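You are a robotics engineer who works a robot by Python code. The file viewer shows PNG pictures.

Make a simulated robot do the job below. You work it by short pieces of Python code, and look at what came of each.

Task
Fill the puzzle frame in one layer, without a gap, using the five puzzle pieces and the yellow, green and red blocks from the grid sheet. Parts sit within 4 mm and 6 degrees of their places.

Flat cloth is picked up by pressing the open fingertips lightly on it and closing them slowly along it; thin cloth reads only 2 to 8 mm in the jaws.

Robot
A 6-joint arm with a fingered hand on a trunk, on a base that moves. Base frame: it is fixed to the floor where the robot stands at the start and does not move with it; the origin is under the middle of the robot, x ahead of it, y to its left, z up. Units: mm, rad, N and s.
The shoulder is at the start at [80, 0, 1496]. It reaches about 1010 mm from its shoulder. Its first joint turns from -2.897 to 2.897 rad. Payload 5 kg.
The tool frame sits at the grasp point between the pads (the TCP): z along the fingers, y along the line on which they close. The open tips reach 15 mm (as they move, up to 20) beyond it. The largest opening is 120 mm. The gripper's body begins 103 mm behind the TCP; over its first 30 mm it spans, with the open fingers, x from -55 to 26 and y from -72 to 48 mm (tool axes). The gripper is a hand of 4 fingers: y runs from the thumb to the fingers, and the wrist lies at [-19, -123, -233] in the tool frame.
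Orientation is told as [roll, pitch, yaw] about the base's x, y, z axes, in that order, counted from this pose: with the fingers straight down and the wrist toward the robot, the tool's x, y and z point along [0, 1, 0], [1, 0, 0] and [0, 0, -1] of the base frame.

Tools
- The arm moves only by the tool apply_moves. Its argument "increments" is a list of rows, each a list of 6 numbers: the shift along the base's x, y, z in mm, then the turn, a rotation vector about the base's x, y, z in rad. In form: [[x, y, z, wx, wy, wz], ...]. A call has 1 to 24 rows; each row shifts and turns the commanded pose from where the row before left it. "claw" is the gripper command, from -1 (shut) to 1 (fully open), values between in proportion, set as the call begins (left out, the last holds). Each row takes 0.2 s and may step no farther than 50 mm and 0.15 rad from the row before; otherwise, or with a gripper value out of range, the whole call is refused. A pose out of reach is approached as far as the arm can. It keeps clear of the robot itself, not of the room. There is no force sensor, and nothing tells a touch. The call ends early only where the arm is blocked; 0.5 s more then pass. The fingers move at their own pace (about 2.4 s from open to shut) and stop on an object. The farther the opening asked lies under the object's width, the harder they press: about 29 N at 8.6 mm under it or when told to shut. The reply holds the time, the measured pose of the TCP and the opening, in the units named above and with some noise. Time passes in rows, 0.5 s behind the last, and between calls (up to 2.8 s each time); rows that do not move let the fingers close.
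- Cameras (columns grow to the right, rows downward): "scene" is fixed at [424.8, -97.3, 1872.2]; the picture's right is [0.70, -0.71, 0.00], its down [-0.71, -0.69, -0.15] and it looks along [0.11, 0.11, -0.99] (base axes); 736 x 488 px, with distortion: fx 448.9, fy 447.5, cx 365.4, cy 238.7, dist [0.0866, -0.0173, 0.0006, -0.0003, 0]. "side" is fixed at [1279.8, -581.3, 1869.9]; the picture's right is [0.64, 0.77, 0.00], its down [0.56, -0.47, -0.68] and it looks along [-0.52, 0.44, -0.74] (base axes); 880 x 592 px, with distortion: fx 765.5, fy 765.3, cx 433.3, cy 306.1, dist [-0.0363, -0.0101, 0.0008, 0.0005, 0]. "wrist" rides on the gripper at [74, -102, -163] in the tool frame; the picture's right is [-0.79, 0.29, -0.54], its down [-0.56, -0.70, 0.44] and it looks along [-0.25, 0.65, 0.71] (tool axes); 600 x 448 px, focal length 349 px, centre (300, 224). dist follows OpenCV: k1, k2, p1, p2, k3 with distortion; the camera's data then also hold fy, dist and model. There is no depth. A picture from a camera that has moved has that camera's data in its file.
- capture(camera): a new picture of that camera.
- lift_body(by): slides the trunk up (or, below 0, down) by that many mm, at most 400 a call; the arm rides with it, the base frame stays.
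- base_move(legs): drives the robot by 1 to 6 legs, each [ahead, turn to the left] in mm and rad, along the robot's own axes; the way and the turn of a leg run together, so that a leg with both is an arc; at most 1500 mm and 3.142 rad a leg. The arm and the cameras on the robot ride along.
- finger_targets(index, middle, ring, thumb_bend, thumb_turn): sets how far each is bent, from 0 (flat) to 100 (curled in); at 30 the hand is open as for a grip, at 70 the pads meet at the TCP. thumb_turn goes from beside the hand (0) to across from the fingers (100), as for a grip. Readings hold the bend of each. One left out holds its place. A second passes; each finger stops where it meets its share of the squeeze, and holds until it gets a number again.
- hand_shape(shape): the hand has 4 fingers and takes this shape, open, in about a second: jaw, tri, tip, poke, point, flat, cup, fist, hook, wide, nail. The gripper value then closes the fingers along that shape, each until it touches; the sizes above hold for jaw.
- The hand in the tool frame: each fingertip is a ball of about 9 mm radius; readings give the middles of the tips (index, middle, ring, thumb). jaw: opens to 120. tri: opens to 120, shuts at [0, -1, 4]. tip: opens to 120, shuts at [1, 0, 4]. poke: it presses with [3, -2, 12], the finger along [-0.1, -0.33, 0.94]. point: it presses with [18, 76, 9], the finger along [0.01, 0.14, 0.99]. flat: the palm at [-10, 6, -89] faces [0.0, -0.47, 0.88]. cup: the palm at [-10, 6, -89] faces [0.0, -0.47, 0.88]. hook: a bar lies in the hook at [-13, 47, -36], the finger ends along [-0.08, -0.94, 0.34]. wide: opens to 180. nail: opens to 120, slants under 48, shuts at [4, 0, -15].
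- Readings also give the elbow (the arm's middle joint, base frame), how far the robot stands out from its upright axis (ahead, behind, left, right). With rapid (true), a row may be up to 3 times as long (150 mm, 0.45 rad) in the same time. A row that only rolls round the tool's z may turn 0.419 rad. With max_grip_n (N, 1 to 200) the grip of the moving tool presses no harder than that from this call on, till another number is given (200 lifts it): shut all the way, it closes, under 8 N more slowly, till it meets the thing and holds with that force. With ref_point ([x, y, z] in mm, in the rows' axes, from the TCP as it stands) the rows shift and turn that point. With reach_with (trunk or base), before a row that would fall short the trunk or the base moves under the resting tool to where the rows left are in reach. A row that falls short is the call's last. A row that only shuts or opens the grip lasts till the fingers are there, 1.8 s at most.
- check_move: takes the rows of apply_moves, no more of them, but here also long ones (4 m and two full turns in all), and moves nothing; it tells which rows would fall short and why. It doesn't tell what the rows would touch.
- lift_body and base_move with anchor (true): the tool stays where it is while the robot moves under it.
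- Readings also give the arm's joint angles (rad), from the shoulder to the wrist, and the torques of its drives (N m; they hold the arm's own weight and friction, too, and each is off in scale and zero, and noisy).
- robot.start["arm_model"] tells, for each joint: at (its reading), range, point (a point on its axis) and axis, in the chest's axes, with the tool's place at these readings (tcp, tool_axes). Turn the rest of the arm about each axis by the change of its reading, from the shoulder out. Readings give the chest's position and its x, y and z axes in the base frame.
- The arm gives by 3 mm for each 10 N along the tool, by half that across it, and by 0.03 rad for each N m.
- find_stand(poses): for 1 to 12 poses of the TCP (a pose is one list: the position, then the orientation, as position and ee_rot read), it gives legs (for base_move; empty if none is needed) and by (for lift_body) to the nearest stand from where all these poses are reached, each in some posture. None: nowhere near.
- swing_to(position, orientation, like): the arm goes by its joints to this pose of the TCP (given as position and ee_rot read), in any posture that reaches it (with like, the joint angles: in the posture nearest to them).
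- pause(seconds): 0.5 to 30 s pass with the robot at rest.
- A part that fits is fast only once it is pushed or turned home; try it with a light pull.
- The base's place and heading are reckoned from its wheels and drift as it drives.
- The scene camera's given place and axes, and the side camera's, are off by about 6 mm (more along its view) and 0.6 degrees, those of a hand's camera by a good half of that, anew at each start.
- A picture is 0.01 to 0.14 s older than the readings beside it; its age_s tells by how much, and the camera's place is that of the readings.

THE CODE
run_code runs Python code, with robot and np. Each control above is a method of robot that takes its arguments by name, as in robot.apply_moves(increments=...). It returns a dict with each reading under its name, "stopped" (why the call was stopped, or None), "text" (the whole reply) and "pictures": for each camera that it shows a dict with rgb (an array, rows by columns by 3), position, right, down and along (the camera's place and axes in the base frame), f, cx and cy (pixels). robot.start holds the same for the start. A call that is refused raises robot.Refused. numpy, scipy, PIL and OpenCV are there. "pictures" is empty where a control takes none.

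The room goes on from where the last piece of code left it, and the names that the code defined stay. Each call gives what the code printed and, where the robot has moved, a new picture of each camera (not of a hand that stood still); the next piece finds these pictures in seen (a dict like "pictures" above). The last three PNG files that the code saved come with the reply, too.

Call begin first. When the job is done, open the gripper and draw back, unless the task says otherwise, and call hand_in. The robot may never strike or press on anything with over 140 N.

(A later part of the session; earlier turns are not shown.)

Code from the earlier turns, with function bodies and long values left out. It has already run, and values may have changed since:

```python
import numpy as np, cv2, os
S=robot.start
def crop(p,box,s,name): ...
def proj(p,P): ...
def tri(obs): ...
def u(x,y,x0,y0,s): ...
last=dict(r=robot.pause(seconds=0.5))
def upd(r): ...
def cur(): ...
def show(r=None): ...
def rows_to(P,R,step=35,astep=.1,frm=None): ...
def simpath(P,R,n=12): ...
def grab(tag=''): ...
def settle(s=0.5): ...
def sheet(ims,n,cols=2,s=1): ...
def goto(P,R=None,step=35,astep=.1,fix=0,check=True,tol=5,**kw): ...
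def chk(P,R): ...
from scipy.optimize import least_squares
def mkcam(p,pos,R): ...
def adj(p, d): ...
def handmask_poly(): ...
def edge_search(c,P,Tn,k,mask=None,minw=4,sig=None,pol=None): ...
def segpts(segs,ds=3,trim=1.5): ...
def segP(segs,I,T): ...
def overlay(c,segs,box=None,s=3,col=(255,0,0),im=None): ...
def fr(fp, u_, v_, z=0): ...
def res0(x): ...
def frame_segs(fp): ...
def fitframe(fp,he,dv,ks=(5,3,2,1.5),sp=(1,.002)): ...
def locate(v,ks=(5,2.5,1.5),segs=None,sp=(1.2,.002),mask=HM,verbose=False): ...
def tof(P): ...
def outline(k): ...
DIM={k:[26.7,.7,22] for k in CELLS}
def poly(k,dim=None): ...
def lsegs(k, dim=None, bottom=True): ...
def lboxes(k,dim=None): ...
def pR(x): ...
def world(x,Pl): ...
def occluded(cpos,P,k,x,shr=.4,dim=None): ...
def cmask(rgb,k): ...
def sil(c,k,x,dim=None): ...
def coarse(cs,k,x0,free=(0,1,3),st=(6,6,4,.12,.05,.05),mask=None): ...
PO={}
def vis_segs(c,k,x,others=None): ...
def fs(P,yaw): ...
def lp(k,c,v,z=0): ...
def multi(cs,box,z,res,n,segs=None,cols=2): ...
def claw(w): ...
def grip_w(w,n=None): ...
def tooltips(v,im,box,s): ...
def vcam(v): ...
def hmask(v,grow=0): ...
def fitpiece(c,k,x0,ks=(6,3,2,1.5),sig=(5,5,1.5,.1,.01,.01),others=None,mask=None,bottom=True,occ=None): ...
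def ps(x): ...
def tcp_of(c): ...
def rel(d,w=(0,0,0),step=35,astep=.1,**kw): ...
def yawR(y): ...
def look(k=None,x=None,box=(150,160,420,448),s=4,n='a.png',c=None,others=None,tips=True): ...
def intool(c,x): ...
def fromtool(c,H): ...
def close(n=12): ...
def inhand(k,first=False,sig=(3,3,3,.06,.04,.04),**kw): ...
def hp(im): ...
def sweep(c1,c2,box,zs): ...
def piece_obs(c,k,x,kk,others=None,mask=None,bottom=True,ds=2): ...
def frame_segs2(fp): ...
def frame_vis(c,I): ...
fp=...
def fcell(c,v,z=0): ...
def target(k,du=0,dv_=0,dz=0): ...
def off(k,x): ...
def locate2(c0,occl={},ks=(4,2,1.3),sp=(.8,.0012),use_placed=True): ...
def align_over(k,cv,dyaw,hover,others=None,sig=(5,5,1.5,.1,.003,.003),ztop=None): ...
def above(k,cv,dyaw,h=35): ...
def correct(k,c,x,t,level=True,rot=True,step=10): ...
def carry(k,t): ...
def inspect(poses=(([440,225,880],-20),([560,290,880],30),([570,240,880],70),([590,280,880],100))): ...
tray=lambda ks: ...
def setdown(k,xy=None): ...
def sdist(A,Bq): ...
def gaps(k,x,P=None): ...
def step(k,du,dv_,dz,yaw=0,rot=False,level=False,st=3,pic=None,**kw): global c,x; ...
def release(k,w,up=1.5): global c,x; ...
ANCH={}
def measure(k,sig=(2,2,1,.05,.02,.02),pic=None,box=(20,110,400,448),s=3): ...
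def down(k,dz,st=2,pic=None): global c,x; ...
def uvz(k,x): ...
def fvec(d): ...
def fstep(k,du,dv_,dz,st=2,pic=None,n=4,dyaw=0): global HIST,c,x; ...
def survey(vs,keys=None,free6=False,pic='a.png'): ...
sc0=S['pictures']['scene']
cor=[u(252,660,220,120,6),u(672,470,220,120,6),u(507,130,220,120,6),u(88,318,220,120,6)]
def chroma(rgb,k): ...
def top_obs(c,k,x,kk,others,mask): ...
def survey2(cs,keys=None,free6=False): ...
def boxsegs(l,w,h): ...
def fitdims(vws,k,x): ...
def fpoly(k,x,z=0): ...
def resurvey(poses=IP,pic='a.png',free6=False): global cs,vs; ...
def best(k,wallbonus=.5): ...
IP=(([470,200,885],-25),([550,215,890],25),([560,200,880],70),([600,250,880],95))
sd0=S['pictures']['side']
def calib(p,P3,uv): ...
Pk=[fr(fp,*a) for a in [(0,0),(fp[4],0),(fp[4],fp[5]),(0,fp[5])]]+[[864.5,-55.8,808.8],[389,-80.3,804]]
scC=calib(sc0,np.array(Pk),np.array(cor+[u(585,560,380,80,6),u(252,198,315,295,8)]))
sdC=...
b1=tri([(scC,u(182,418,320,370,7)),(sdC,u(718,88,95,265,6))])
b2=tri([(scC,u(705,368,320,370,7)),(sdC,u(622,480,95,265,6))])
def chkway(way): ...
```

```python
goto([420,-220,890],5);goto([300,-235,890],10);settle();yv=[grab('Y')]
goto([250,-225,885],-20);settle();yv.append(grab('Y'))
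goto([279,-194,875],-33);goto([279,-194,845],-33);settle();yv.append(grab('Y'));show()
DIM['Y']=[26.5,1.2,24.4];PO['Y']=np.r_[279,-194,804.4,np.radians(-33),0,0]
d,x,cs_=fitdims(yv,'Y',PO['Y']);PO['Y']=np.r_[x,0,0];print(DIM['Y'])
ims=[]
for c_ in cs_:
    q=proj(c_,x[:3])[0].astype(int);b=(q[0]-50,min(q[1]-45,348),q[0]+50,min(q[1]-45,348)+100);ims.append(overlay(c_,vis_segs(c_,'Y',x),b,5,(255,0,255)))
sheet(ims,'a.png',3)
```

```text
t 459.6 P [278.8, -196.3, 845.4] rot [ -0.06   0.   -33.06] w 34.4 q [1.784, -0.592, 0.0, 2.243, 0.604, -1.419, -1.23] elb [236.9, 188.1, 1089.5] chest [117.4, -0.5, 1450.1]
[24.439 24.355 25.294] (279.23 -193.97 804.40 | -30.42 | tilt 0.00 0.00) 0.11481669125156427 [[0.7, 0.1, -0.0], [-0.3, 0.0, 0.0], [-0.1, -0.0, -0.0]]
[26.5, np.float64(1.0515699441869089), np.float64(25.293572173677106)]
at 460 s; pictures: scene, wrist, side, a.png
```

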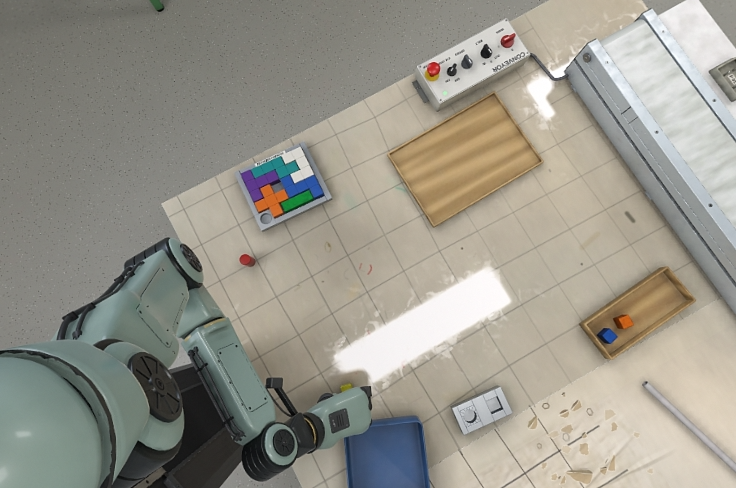

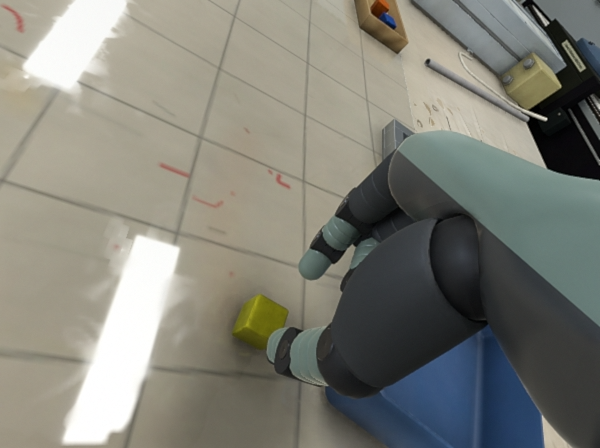

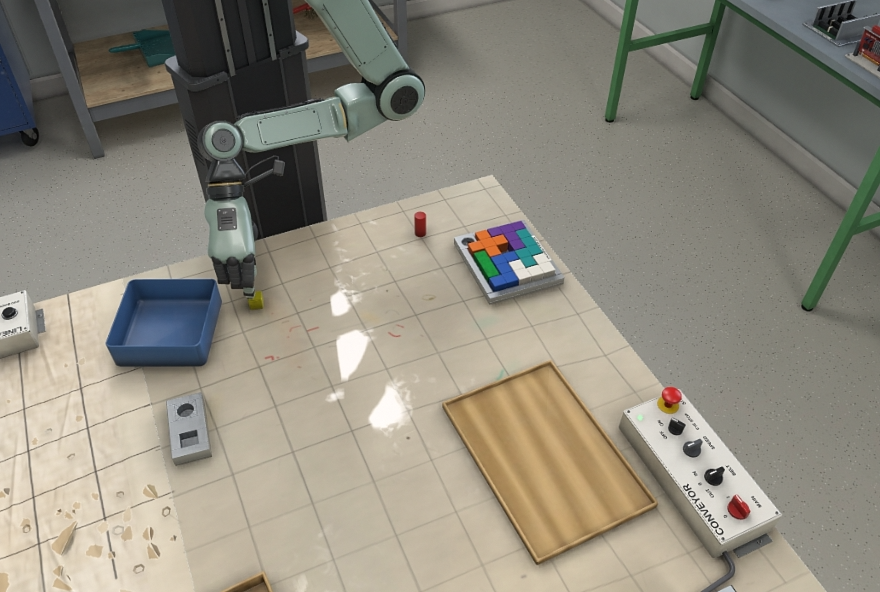

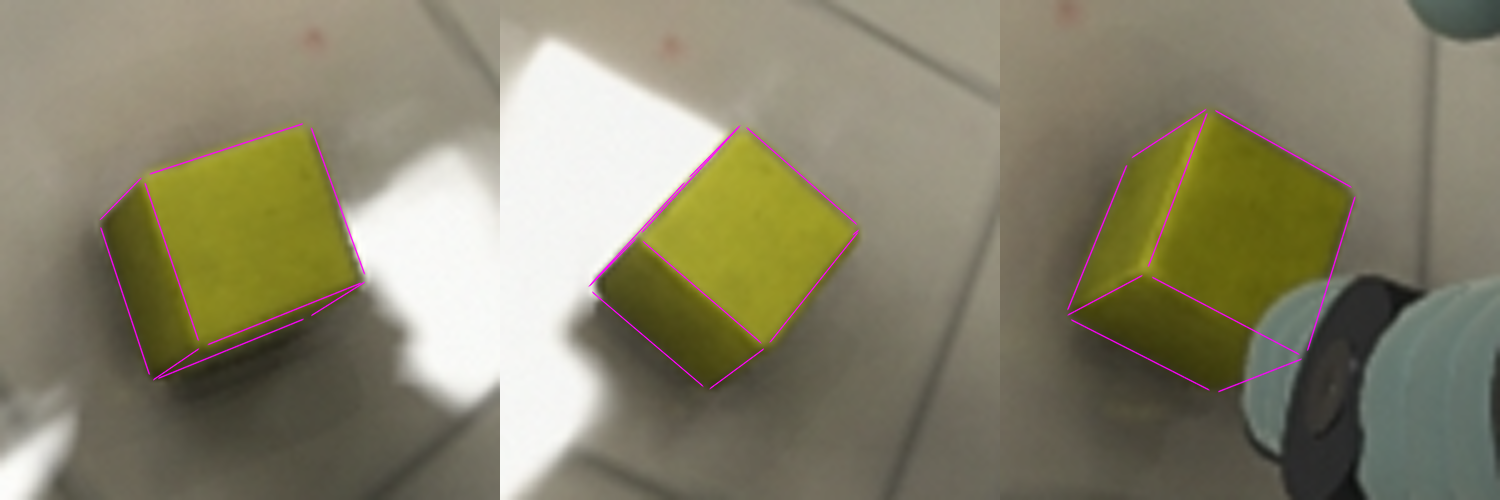

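```python
DIM['Y']=[26.5,1.15,24.4]
grip_w(38)
align_over('Y',(2,2),0,15,ztop=804.4,sig=(5,5,.6,.1,.003,.003));align_over('Y',(2,2),0,-5.2,ztop=804.4,sig=(5,5,.6,.1,.003,.003))
c0_=vcam(grab());x=fitpiece(c0_,'Y',np.r_[PO['Y'][:2],804.4,PO['Y'][3],0,0],sig=(5,5,.5,.1,.003,.003));print(ps(x),intool(c0_,x)[0],tcp_of(c0_)[0]);PO['Y']=x
look('Y',x,c=c0_,s=5,box=(220,220,380,390))
close(10);c,x=inhand('Y',True,sig=(3,3,.4,.06,.02,.02))
rel([0,0,8],step=4);rel([0,0,32],step=14);settle();c,x=inhand('Y',sig=(3,3,.4,.06,.04,.04));look('Y',x,c=c,s=5,n='b.png',box=(220,220,380,390))
```

```text
fit (279.14 -193.52 805.31 | -31.05 | tilt 0.02 0.01) (120, 0.11, 1.0) move [  0.041   1.759 -20.526] [ 0.049 -0.03   2.01 ]
fit (278.95 -193.57 805.59 | -31.07 | tilt 0.02 -0.00) (108, 0.11, 1.0) move [ -0.938  -0.749 -20.791] [-0.  0.  0.]
(279.01 -192.87 805.20 | -31.22 | tilt 0.02 -0.00) [ 0.337  0.151 -1.121] [ 278.708 -193.075  804.079]
width 19.6 tips [1.9, 19.3, 5.2] [0.5, -21.0, 3.3]
held (278.76 -192.82 805.25 | -29.54 | tilt 0.95 0.18) (82, 0.09, 1.0) in tool [ 0.249 -0.085 -1.171] w 19.6
held (278.87 -193.38 844.91 | -30.77 | tilt 0.77 1.07) (82, 0.09, 1.0) in tool [ 0.461 -0.196 -1.184] w 19.6
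at 468 s; pictures: scene, wrist, side, a.png, b.png
```

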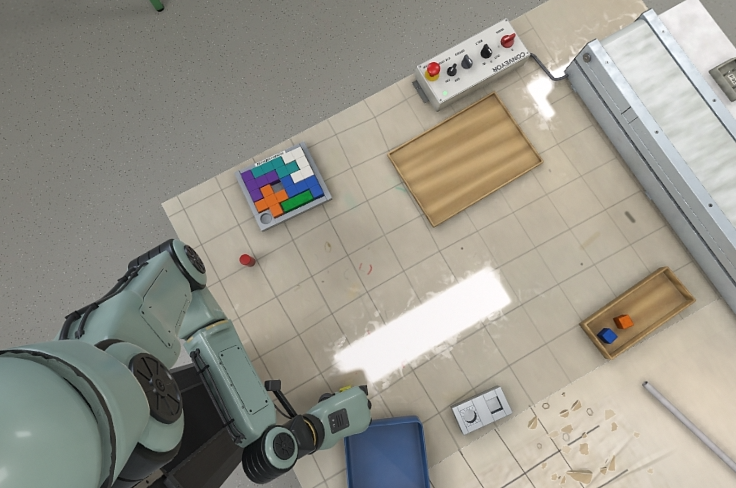

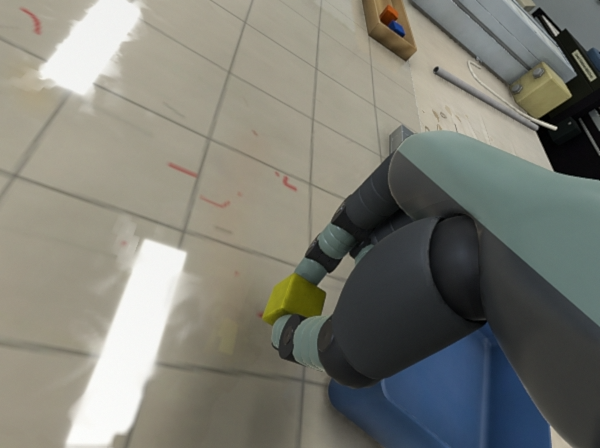

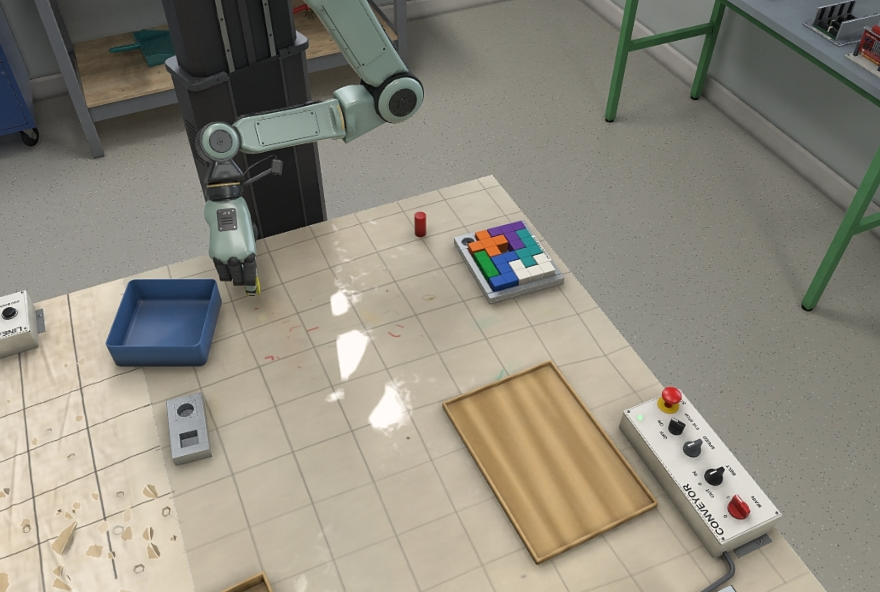

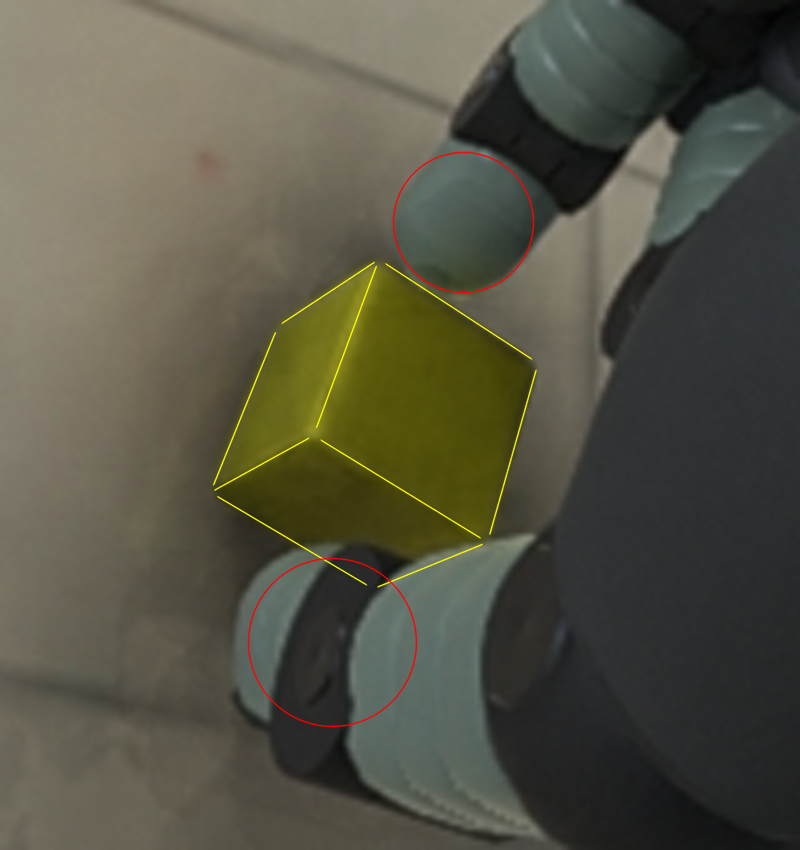

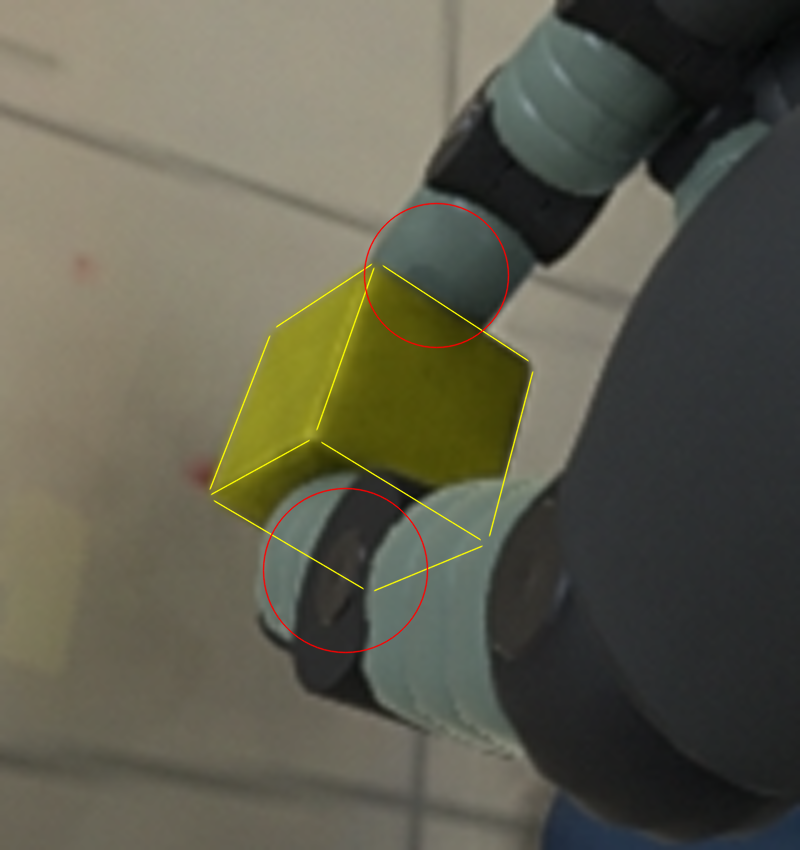

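```python
ANCH['Y']=-.5;SG=(2,2,.4,.05,.02,.02)
rel([0,0,45],step=20);goto([300,-225,890],5);goto([420,-220,890],5);goto([580,-150,885],0);goto([620,100,870],-10);settle();inhand('Y',sig=(3,3,.4,.06,.04,.04))
by=best('Y')
carry('Y',target('Y',by[0],by[1],40));c,x=measure('Y',sig=SG)
step('Y',by[0],by[1],33,rot=True,level=False,st=5,sig=SG);HIST=[uvz('Y',x)]
fstep('Y',by[0],by[1],30);fstep('Y',by[0],by[1],27,pic='a.png')
```

```text
held (619.06 102.35 869.56 | -11.23 | tilt 1.18 0.95) (83, 0.1, 0.99) in tool [ 0.939 -0.605 -1.142] w 19.6
[-0.234 -0.731  0.268] {'T': 1.86, 'N': 2.08, 'Z': 1.36, 'X': 1.36}
Y du -0.91 dv -3.42 dz 41.35 yaw 1.19 tilt 1.12 1.51 (84, 0.14, 1.0) frame (195, 724, 0.11) [0.4 0.3 0.5] tool raw [ 1.01 -0.48 -1.05]
Y du 0.58 dv -1.09 dz 32.33 yaw 1.94 tilt 1.98 1.23 (83, 0.17, 1.0) frame (186, 669, 0.11) [1.2 0.1 1.1] tool raw [ 0.38 -0.3  -0.75]
   gaps {'T': 1.01, 'N': 1.55, 'Z': 0.85, 'X': 1.25} tcp z 844.8
Y du 0.51 dv -1.15 dz 30.14 yaw 2.06 tilt 2.03 1.21 (82, 0.15, 1.0) frame (185, 666, 0.11) [ 0.6 -0.2  0. ] tool raw [ 0.36 -0.37 -0.87]
   gaps {'T': 1.03, 'N': 1.63, 'Z': 0.88, 'X': 1.17} tcp z 842.5 w 20.0
Y du -0.42 dv -0.64 dz 27.85 yaw 2.10 tilt 2.14 1.21 (81, 0.15, 1.0) frame (187, 662, 0.11) [1.  0.2 0.5] tool raw [ 0.35 -0.41 -0.95]
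   gaps {'T': 0.46, 'N': 2.33, 'Z': 1.81, 'X': 0.24} tcp z 840.2 w 20.0
at 482 s; pictures: scene, wrist, side, a.png
```

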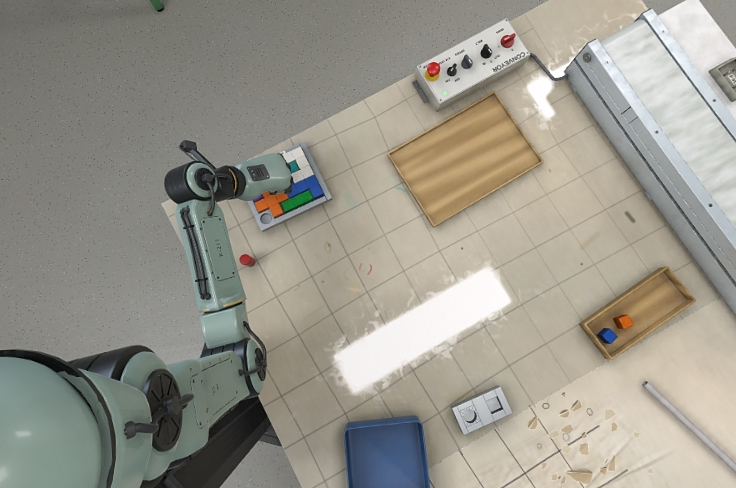

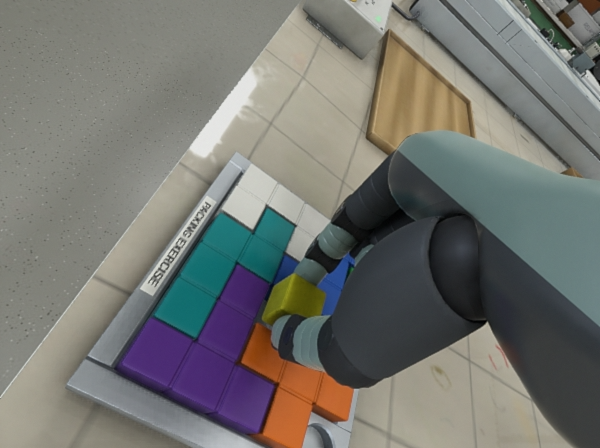

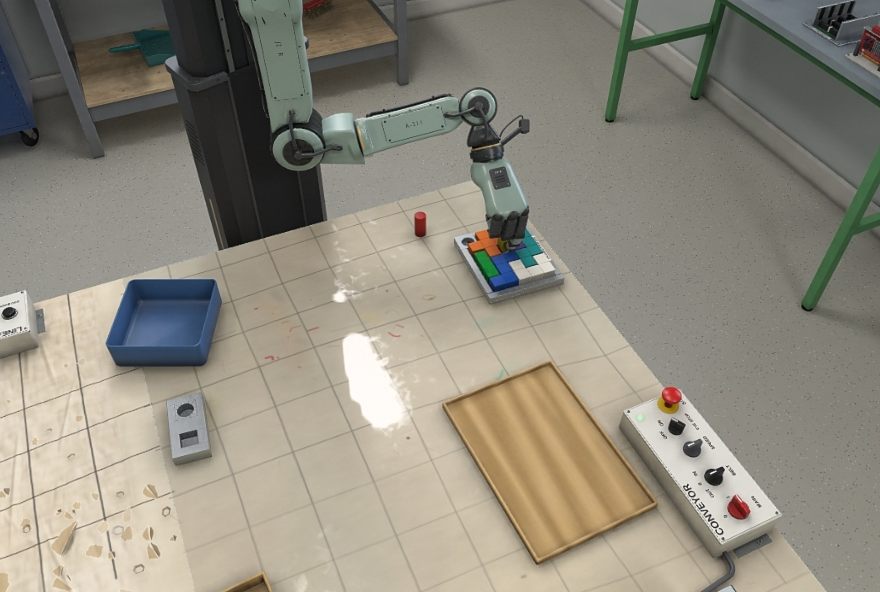

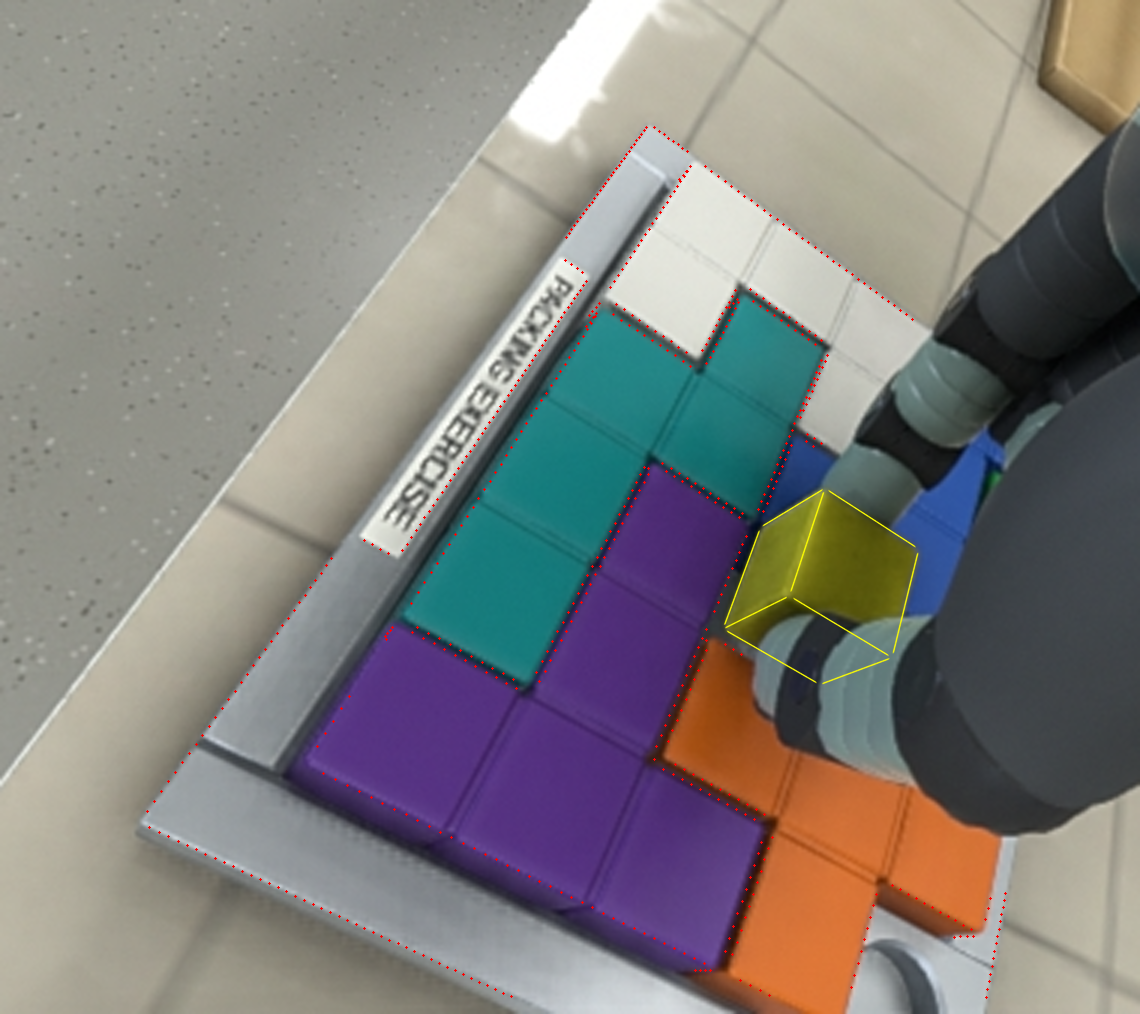

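```python
print(np.degrees(last['r']['ee_rot']))
fstep('Y',.1,-1.0,27,dyaw=-1.3)
fstep('Y',.1,-1.0,22)
if uvz('Y',x)[2]<23.3: fstep('Y',0,-.8,17.4,pic='a.png')
```

```text
[  0.286   0.344 -19.251]
Y du 0.20 dv -0.36 dz 27.31 yaw 0.66 tilt 2.26 1.17 (82, 0.14, 1.0) frame (174, 652, 0.1) [ 0.6 -0.  -0.2] tool raw [ 0.33 -0.45 -1.02]
   gaps {'T': 0.42, 'N': 1.35, 'Z': 1.45, 'X': 1.2} tcp z 839.7 w 20.0
Y du 1.26 dv -0.93 dz 21.46 yaw 0.41 tilt 2.56 1.08 (66, 0.17, 0.98) frame (173, 649, 0.11) [0.3 0.8 0.3] tool raw [ 0.24 -0.35 -1.09]
   gaps {'T': 0.92, 'N': 0.81, 'Z': 0.36, 'X': 2.33} tcp z 833.8 w 20.0
Y du -0.02 dv -0.84 dz 17.55 yaw -0.60 tilt 3.00 0.95 (56, 0.15, 1.0) frame (176, 656, 0.11) [0.3 0.  0.4] tool raw [ 0.4 -0.3 -0.9]
   gaps {'T': 0.53, 'N': 1.35, 'Z': 1.35, 'X': 1.12} tcp z 830.0 w 20.5
at 486 s; pictures: scene, wrist, side, a.png
```

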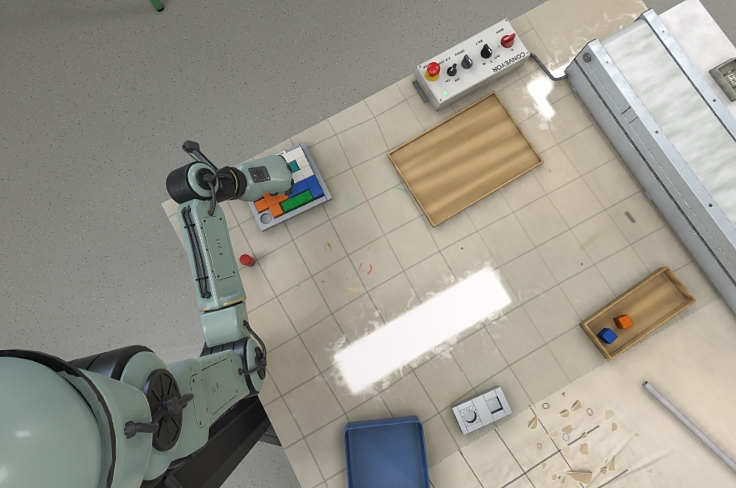

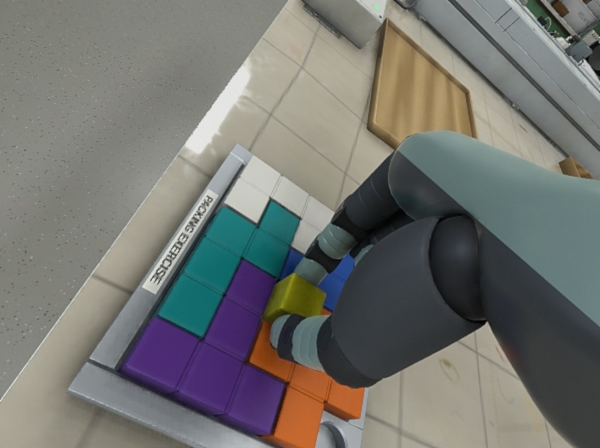

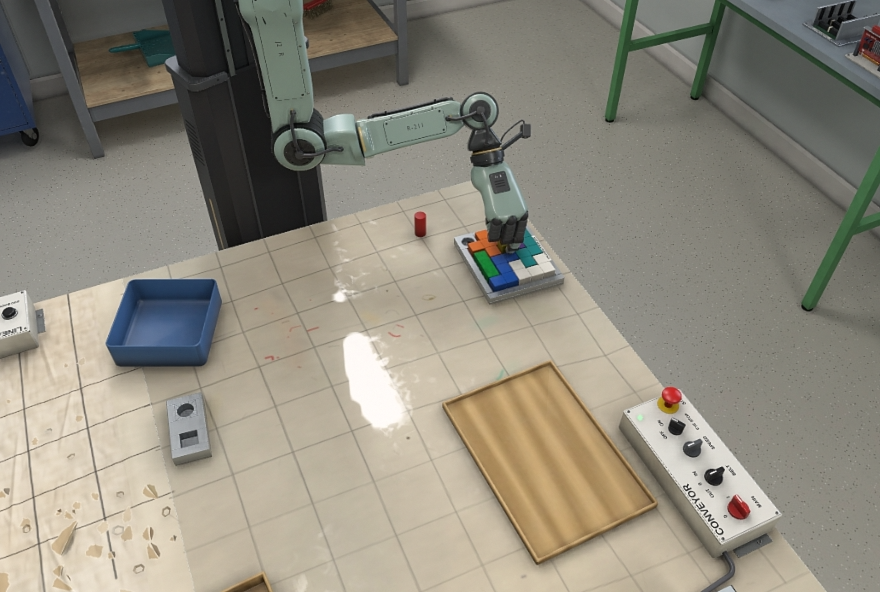

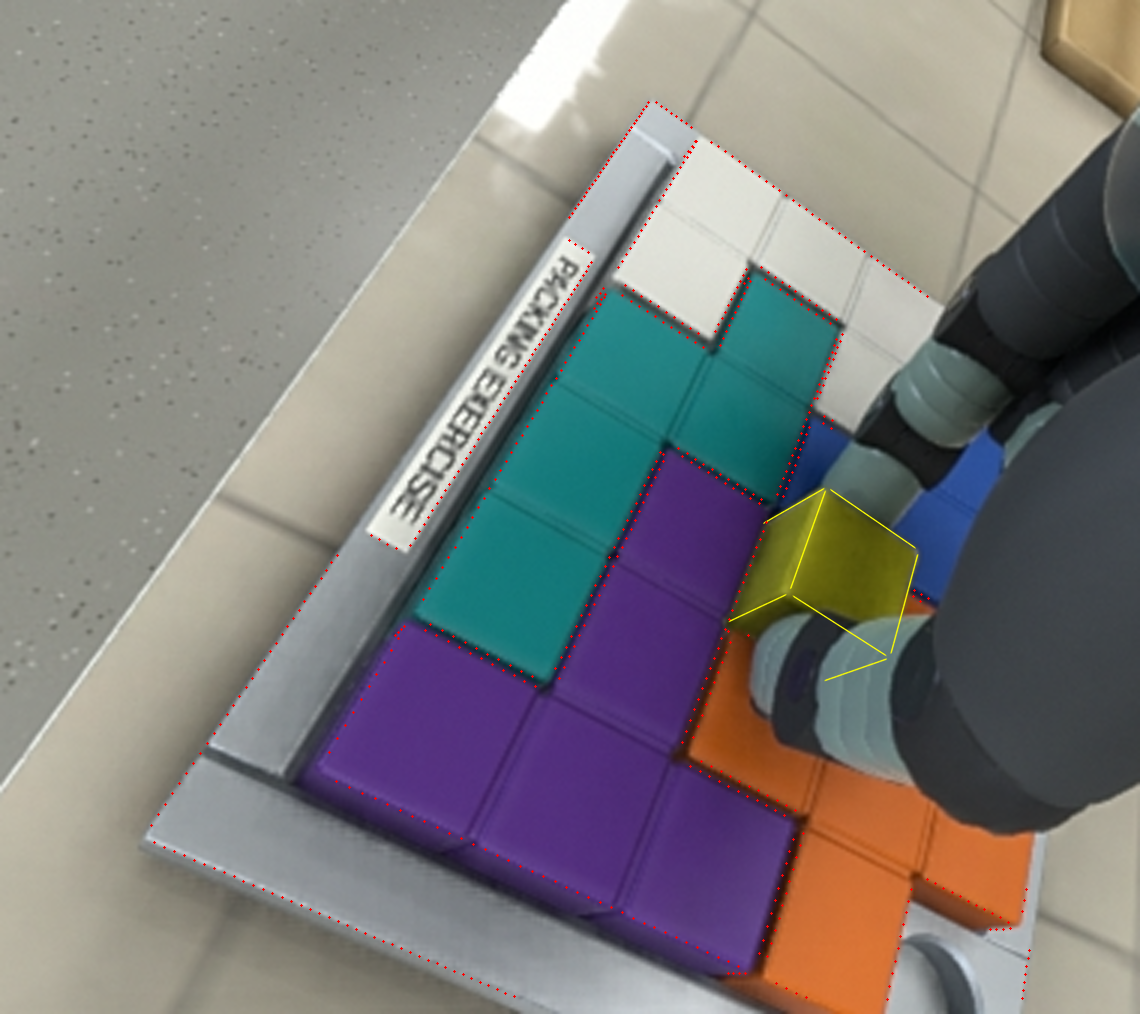

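```python
try:
    del ANCH['Y']
except Exception as e: print(e)
import inspect
release('Y',33,up=0)
grip_w(36,12)
show()
```

```text
Y du -0.10 dv -0.38 dz 0.47 yaw 0.21 tilt -0.17 -0.06 (52, 0.07, 1.0) frame (176, 681, 0.11) [ 0.5 -0.   0.4] tool raw [ 0.66 -0.09 16.55]
t 492.2 P [496.7, 263.8, 882.9] rot [  0.29   0.17 -20.91] w 32.6 q [-1.019, -0.084, 0.0, 1.991, -0.635, -1.726, 1.223] elb [196.1, 0.8, 1040.1] chest [117.2, -1.5, 1448.5]
at 492 s; pictures: scene, wrist, side
```

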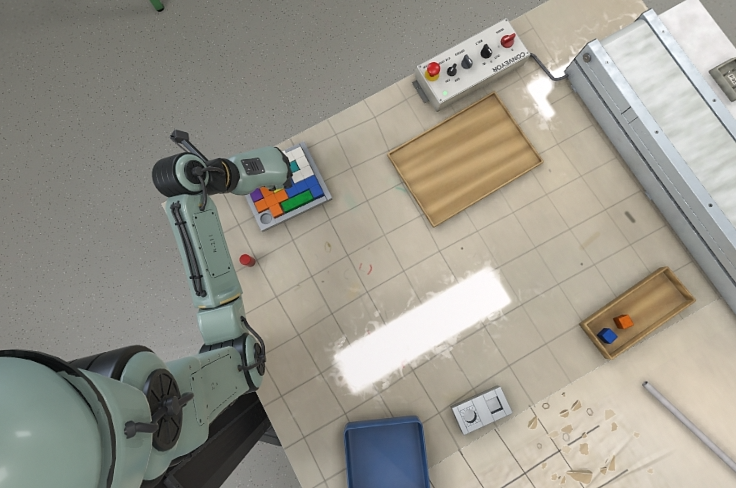

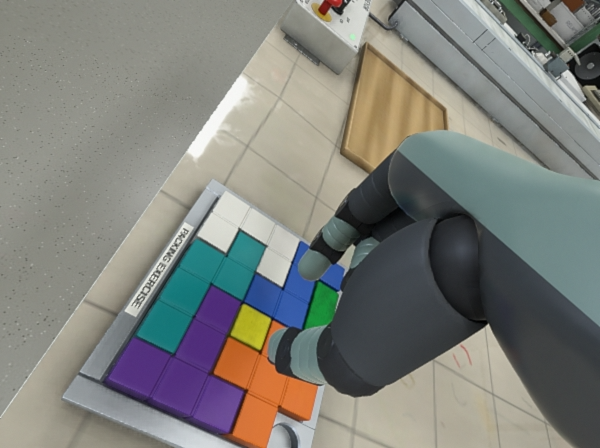

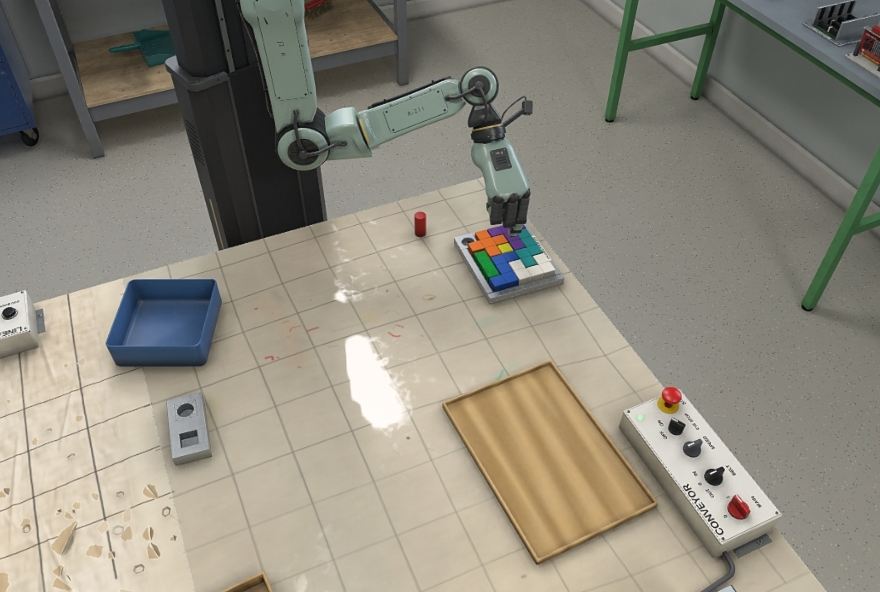

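```python
print(IP)
resurvey(IP,free6=True)
show()
import inspect as _i
print(type(inspect))
```

```text
(([470, 200, 885], -25), ([550, 215, 890], 25), ([560, 200, 880], 70), ([600, 250, 880], 95))
Traceback (most recent call last):
  File "code89", line 3, in <module>
    resurvey(IP,free6=True)
    ~~~~~~~~^^^^^^^^^^^^^^^
  File "code70", line 8, in resurvey
    vs=inspect(poses);cs=[locate2(vcam(v),use_placed=False) for v in vs];print('cam corr',[(camR(c_)@c_['d'][:3]).round(1).tolist() for c_ in cs])
TypeError: 'module' object is not callable
at 492 s; pictures: none, as the robot has not moved
```

```python
import inspect as _i
def inspect(poses=IP):
    vs=[]
    for P,y in poses:
        try: goto(P,y);settle();vs.append(grab('insp'))
        except RuntimeError: pass
    return vs
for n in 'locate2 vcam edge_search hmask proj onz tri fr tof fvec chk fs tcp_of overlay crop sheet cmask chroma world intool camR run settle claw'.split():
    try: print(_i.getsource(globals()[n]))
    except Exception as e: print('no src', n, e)
resurvey(IP,free6=True)
show()
```

```text
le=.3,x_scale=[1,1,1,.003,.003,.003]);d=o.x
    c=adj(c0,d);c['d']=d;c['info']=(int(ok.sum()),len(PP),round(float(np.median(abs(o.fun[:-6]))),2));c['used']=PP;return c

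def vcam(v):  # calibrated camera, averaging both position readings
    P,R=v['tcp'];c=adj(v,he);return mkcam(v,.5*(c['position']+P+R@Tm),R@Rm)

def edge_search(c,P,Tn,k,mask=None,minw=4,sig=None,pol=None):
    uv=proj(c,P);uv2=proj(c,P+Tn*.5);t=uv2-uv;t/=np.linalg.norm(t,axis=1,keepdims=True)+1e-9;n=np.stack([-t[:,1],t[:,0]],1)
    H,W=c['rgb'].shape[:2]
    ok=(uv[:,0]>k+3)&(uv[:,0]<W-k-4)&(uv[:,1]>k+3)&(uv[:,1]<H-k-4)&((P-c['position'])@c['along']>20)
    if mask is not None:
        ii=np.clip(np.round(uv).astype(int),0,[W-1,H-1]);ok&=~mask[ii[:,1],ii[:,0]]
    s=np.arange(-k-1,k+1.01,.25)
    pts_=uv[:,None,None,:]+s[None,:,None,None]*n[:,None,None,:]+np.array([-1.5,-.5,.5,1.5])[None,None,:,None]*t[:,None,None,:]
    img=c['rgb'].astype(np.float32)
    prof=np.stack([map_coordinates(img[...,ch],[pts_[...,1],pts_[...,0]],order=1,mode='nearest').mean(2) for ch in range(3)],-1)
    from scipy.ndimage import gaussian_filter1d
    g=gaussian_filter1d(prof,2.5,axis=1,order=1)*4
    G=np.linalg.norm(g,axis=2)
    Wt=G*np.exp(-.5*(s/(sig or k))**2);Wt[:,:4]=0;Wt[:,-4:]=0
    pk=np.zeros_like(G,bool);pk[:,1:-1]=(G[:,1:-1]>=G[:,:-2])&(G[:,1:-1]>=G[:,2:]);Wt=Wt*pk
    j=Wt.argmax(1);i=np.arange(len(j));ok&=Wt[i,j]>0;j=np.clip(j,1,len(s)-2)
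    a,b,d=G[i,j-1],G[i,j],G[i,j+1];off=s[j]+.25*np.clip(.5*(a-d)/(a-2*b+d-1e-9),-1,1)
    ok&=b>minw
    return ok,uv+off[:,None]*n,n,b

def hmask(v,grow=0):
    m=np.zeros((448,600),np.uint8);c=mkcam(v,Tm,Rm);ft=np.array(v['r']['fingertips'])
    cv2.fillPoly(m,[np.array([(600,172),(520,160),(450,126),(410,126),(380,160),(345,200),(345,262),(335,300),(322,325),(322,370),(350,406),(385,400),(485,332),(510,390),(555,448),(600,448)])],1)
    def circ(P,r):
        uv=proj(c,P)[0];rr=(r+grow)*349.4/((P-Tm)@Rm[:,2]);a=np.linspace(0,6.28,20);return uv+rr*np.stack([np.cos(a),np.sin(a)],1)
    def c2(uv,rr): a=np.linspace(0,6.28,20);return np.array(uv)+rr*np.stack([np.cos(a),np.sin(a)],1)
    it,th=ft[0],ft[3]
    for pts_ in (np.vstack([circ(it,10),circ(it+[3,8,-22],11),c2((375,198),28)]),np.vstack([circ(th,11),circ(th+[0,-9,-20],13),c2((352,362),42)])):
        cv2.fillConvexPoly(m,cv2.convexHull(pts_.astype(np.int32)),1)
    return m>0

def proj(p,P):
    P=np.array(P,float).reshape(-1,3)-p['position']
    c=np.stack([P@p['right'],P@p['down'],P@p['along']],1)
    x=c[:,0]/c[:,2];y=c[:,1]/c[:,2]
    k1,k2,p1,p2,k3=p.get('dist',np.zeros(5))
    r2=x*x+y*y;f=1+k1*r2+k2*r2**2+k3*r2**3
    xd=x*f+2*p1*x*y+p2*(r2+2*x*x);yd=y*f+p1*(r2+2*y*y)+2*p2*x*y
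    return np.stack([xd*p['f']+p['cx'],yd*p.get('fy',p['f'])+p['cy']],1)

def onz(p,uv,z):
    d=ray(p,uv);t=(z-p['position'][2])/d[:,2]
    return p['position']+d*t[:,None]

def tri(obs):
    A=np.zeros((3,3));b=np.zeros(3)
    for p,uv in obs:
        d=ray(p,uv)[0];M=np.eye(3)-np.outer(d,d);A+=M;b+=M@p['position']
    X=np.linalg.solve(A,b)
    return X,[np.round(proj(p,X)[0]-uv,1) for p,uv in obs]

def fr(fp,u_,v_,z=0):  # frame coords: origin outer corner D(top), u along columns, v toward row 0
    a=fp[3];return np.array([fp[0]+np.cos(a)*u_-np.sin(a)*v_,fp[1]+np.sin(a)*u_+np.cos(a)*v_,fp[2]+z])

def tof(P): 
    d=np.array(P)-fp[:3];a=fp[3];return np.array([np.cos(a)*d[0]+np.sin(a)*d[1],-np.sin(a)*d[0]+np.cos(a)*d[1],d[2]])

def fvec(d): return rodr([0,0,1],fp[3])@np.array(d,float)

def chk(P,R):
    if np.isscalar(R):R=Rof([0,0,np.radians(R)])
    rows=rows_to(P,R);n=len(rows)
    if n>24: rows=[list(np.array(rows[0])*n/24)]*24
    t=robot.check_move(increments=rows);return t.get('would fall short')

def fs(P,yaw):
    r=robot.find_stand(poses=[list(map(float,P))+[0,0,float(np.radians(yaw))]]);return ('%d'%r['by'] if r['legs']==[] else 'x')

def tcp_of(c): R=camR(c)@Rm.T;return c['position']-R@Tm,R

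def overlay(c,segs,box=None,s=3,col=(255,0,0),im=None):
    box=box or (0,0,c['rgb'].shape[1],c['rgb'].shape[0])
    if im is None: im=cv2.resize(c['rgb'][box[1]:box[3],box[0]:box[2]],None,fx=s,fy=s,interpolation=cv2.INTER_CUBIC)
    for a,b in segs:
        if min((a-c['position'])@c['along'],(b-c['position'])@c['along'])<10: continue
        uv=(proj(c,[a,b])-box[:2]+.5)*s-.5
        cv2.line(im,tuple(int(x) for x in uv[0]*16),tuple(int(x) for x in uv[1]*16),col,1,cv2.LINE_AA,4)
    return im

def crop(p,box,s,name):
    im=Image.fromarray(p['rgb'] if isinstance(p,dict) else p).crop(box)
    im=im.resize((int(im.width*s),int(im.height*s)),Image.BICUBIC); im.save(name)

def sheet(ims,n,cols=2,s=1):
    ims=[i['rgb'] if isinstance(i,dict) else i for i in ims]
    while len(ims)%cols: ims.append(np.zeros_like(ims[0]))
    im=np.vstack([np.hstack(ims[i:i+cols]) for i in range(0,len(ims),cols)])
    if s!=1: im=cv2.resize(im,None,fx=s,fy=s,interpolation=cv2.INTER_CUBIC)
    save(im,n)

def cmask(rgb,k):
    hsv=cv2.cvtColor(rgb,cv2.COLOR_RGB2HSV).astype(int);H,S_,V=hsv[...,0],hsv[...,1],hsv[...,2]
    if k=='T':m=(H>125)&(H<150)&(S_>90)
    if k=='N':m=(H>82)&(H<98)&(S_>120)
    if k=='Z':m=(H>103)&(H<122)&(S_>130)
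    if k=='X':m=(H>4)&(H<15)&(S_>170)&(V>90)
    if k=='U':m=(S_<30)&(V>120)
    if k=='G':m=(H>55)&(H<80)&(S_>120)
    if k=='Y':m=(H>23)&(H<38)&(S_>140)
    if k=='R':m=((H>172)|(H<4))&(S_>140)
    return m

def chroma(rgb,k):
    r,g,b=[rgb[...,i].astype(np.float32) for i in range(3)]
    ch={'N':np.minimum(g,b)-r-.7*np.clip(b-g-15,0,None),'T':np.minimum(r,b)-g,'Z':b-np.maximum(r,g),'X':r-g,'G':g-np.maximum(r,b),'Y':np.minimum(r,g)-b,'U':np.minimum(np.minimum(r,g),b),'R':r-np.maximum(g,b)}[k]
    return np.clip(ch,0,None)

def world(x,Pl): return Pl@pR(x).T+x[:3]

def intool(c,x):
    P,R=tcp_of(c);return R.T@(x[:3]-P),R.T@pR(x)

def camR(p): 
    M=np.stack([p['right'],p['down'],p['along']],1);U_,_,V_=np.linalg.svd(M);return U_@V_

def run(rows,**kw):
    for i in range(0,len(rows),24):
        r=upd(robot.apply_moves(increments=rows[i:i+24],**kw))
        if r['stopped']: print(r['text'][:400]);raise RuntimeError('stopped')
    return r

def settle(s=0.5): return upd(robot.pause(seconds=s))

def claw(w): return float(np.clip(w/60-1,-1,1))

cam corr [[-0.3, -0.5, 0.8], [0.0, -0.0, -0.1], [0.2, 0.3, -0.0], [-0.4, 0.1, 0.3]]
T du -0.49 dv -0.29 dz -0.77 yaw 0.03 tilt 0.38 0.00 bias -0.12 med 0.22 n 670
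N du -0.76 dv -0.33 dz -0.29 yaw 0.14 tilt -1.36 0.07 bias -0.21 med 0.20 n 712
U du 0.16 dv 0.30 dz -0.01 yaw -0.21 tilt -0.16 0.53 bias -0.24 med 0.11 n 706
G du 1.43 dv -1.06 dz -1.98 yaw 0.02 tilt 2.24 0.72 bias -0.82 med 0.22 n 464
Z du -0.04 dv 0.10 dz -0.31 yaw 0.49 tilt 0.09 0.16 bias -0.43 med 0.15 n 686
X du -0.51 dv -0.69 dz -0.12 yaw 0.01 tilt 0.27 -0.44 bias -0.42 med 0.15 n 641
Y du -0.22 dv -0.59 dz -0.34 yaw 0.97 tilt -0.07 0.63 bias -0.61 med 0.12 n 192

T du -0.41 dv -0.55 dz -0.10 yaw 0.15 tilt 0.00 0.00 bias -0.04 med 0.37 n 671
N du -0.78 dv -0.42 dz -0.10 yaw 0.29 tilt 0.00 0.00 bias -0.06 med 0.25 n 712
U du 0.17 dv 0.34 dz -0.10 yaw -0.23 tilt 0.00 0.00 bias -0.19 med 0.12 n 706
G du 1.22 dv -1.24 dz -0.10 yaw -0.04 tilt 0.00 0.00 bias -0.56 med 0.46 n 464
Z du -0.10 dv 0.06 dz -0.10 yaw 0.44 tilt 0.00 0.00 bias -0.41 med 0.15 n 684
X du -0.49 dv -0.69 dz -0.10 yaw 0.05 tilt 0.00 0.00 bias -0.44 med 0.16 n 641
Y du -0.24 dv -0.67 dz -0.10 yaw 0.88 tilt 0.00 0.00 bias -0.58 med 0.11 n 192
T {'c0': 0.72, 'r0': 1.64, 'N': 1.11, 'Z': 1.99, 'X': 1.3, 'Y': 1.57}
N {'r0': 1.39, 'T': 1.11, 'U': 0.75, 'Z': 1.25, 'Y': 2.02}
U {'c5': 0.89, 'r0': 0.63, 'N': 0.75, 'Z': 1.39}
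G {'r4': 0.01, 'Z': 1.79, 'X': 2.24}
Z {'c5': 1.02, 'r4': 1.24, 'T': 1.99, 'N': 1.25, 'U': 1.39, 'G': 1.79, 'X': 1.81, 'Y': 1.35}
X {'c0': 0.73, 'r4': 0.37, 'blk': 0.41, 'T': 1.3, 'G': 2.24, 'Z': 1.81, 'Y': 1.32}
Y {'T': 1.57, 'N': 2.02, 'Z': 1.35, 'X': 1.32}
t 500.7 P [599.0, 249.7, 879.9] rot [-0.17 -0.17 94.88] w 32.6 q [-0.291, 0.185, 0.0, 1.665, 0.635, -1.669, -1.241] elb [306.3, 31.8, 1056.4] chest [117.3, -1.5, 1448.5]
at 501 s; pictures: scene, wrist, side, a.png
```

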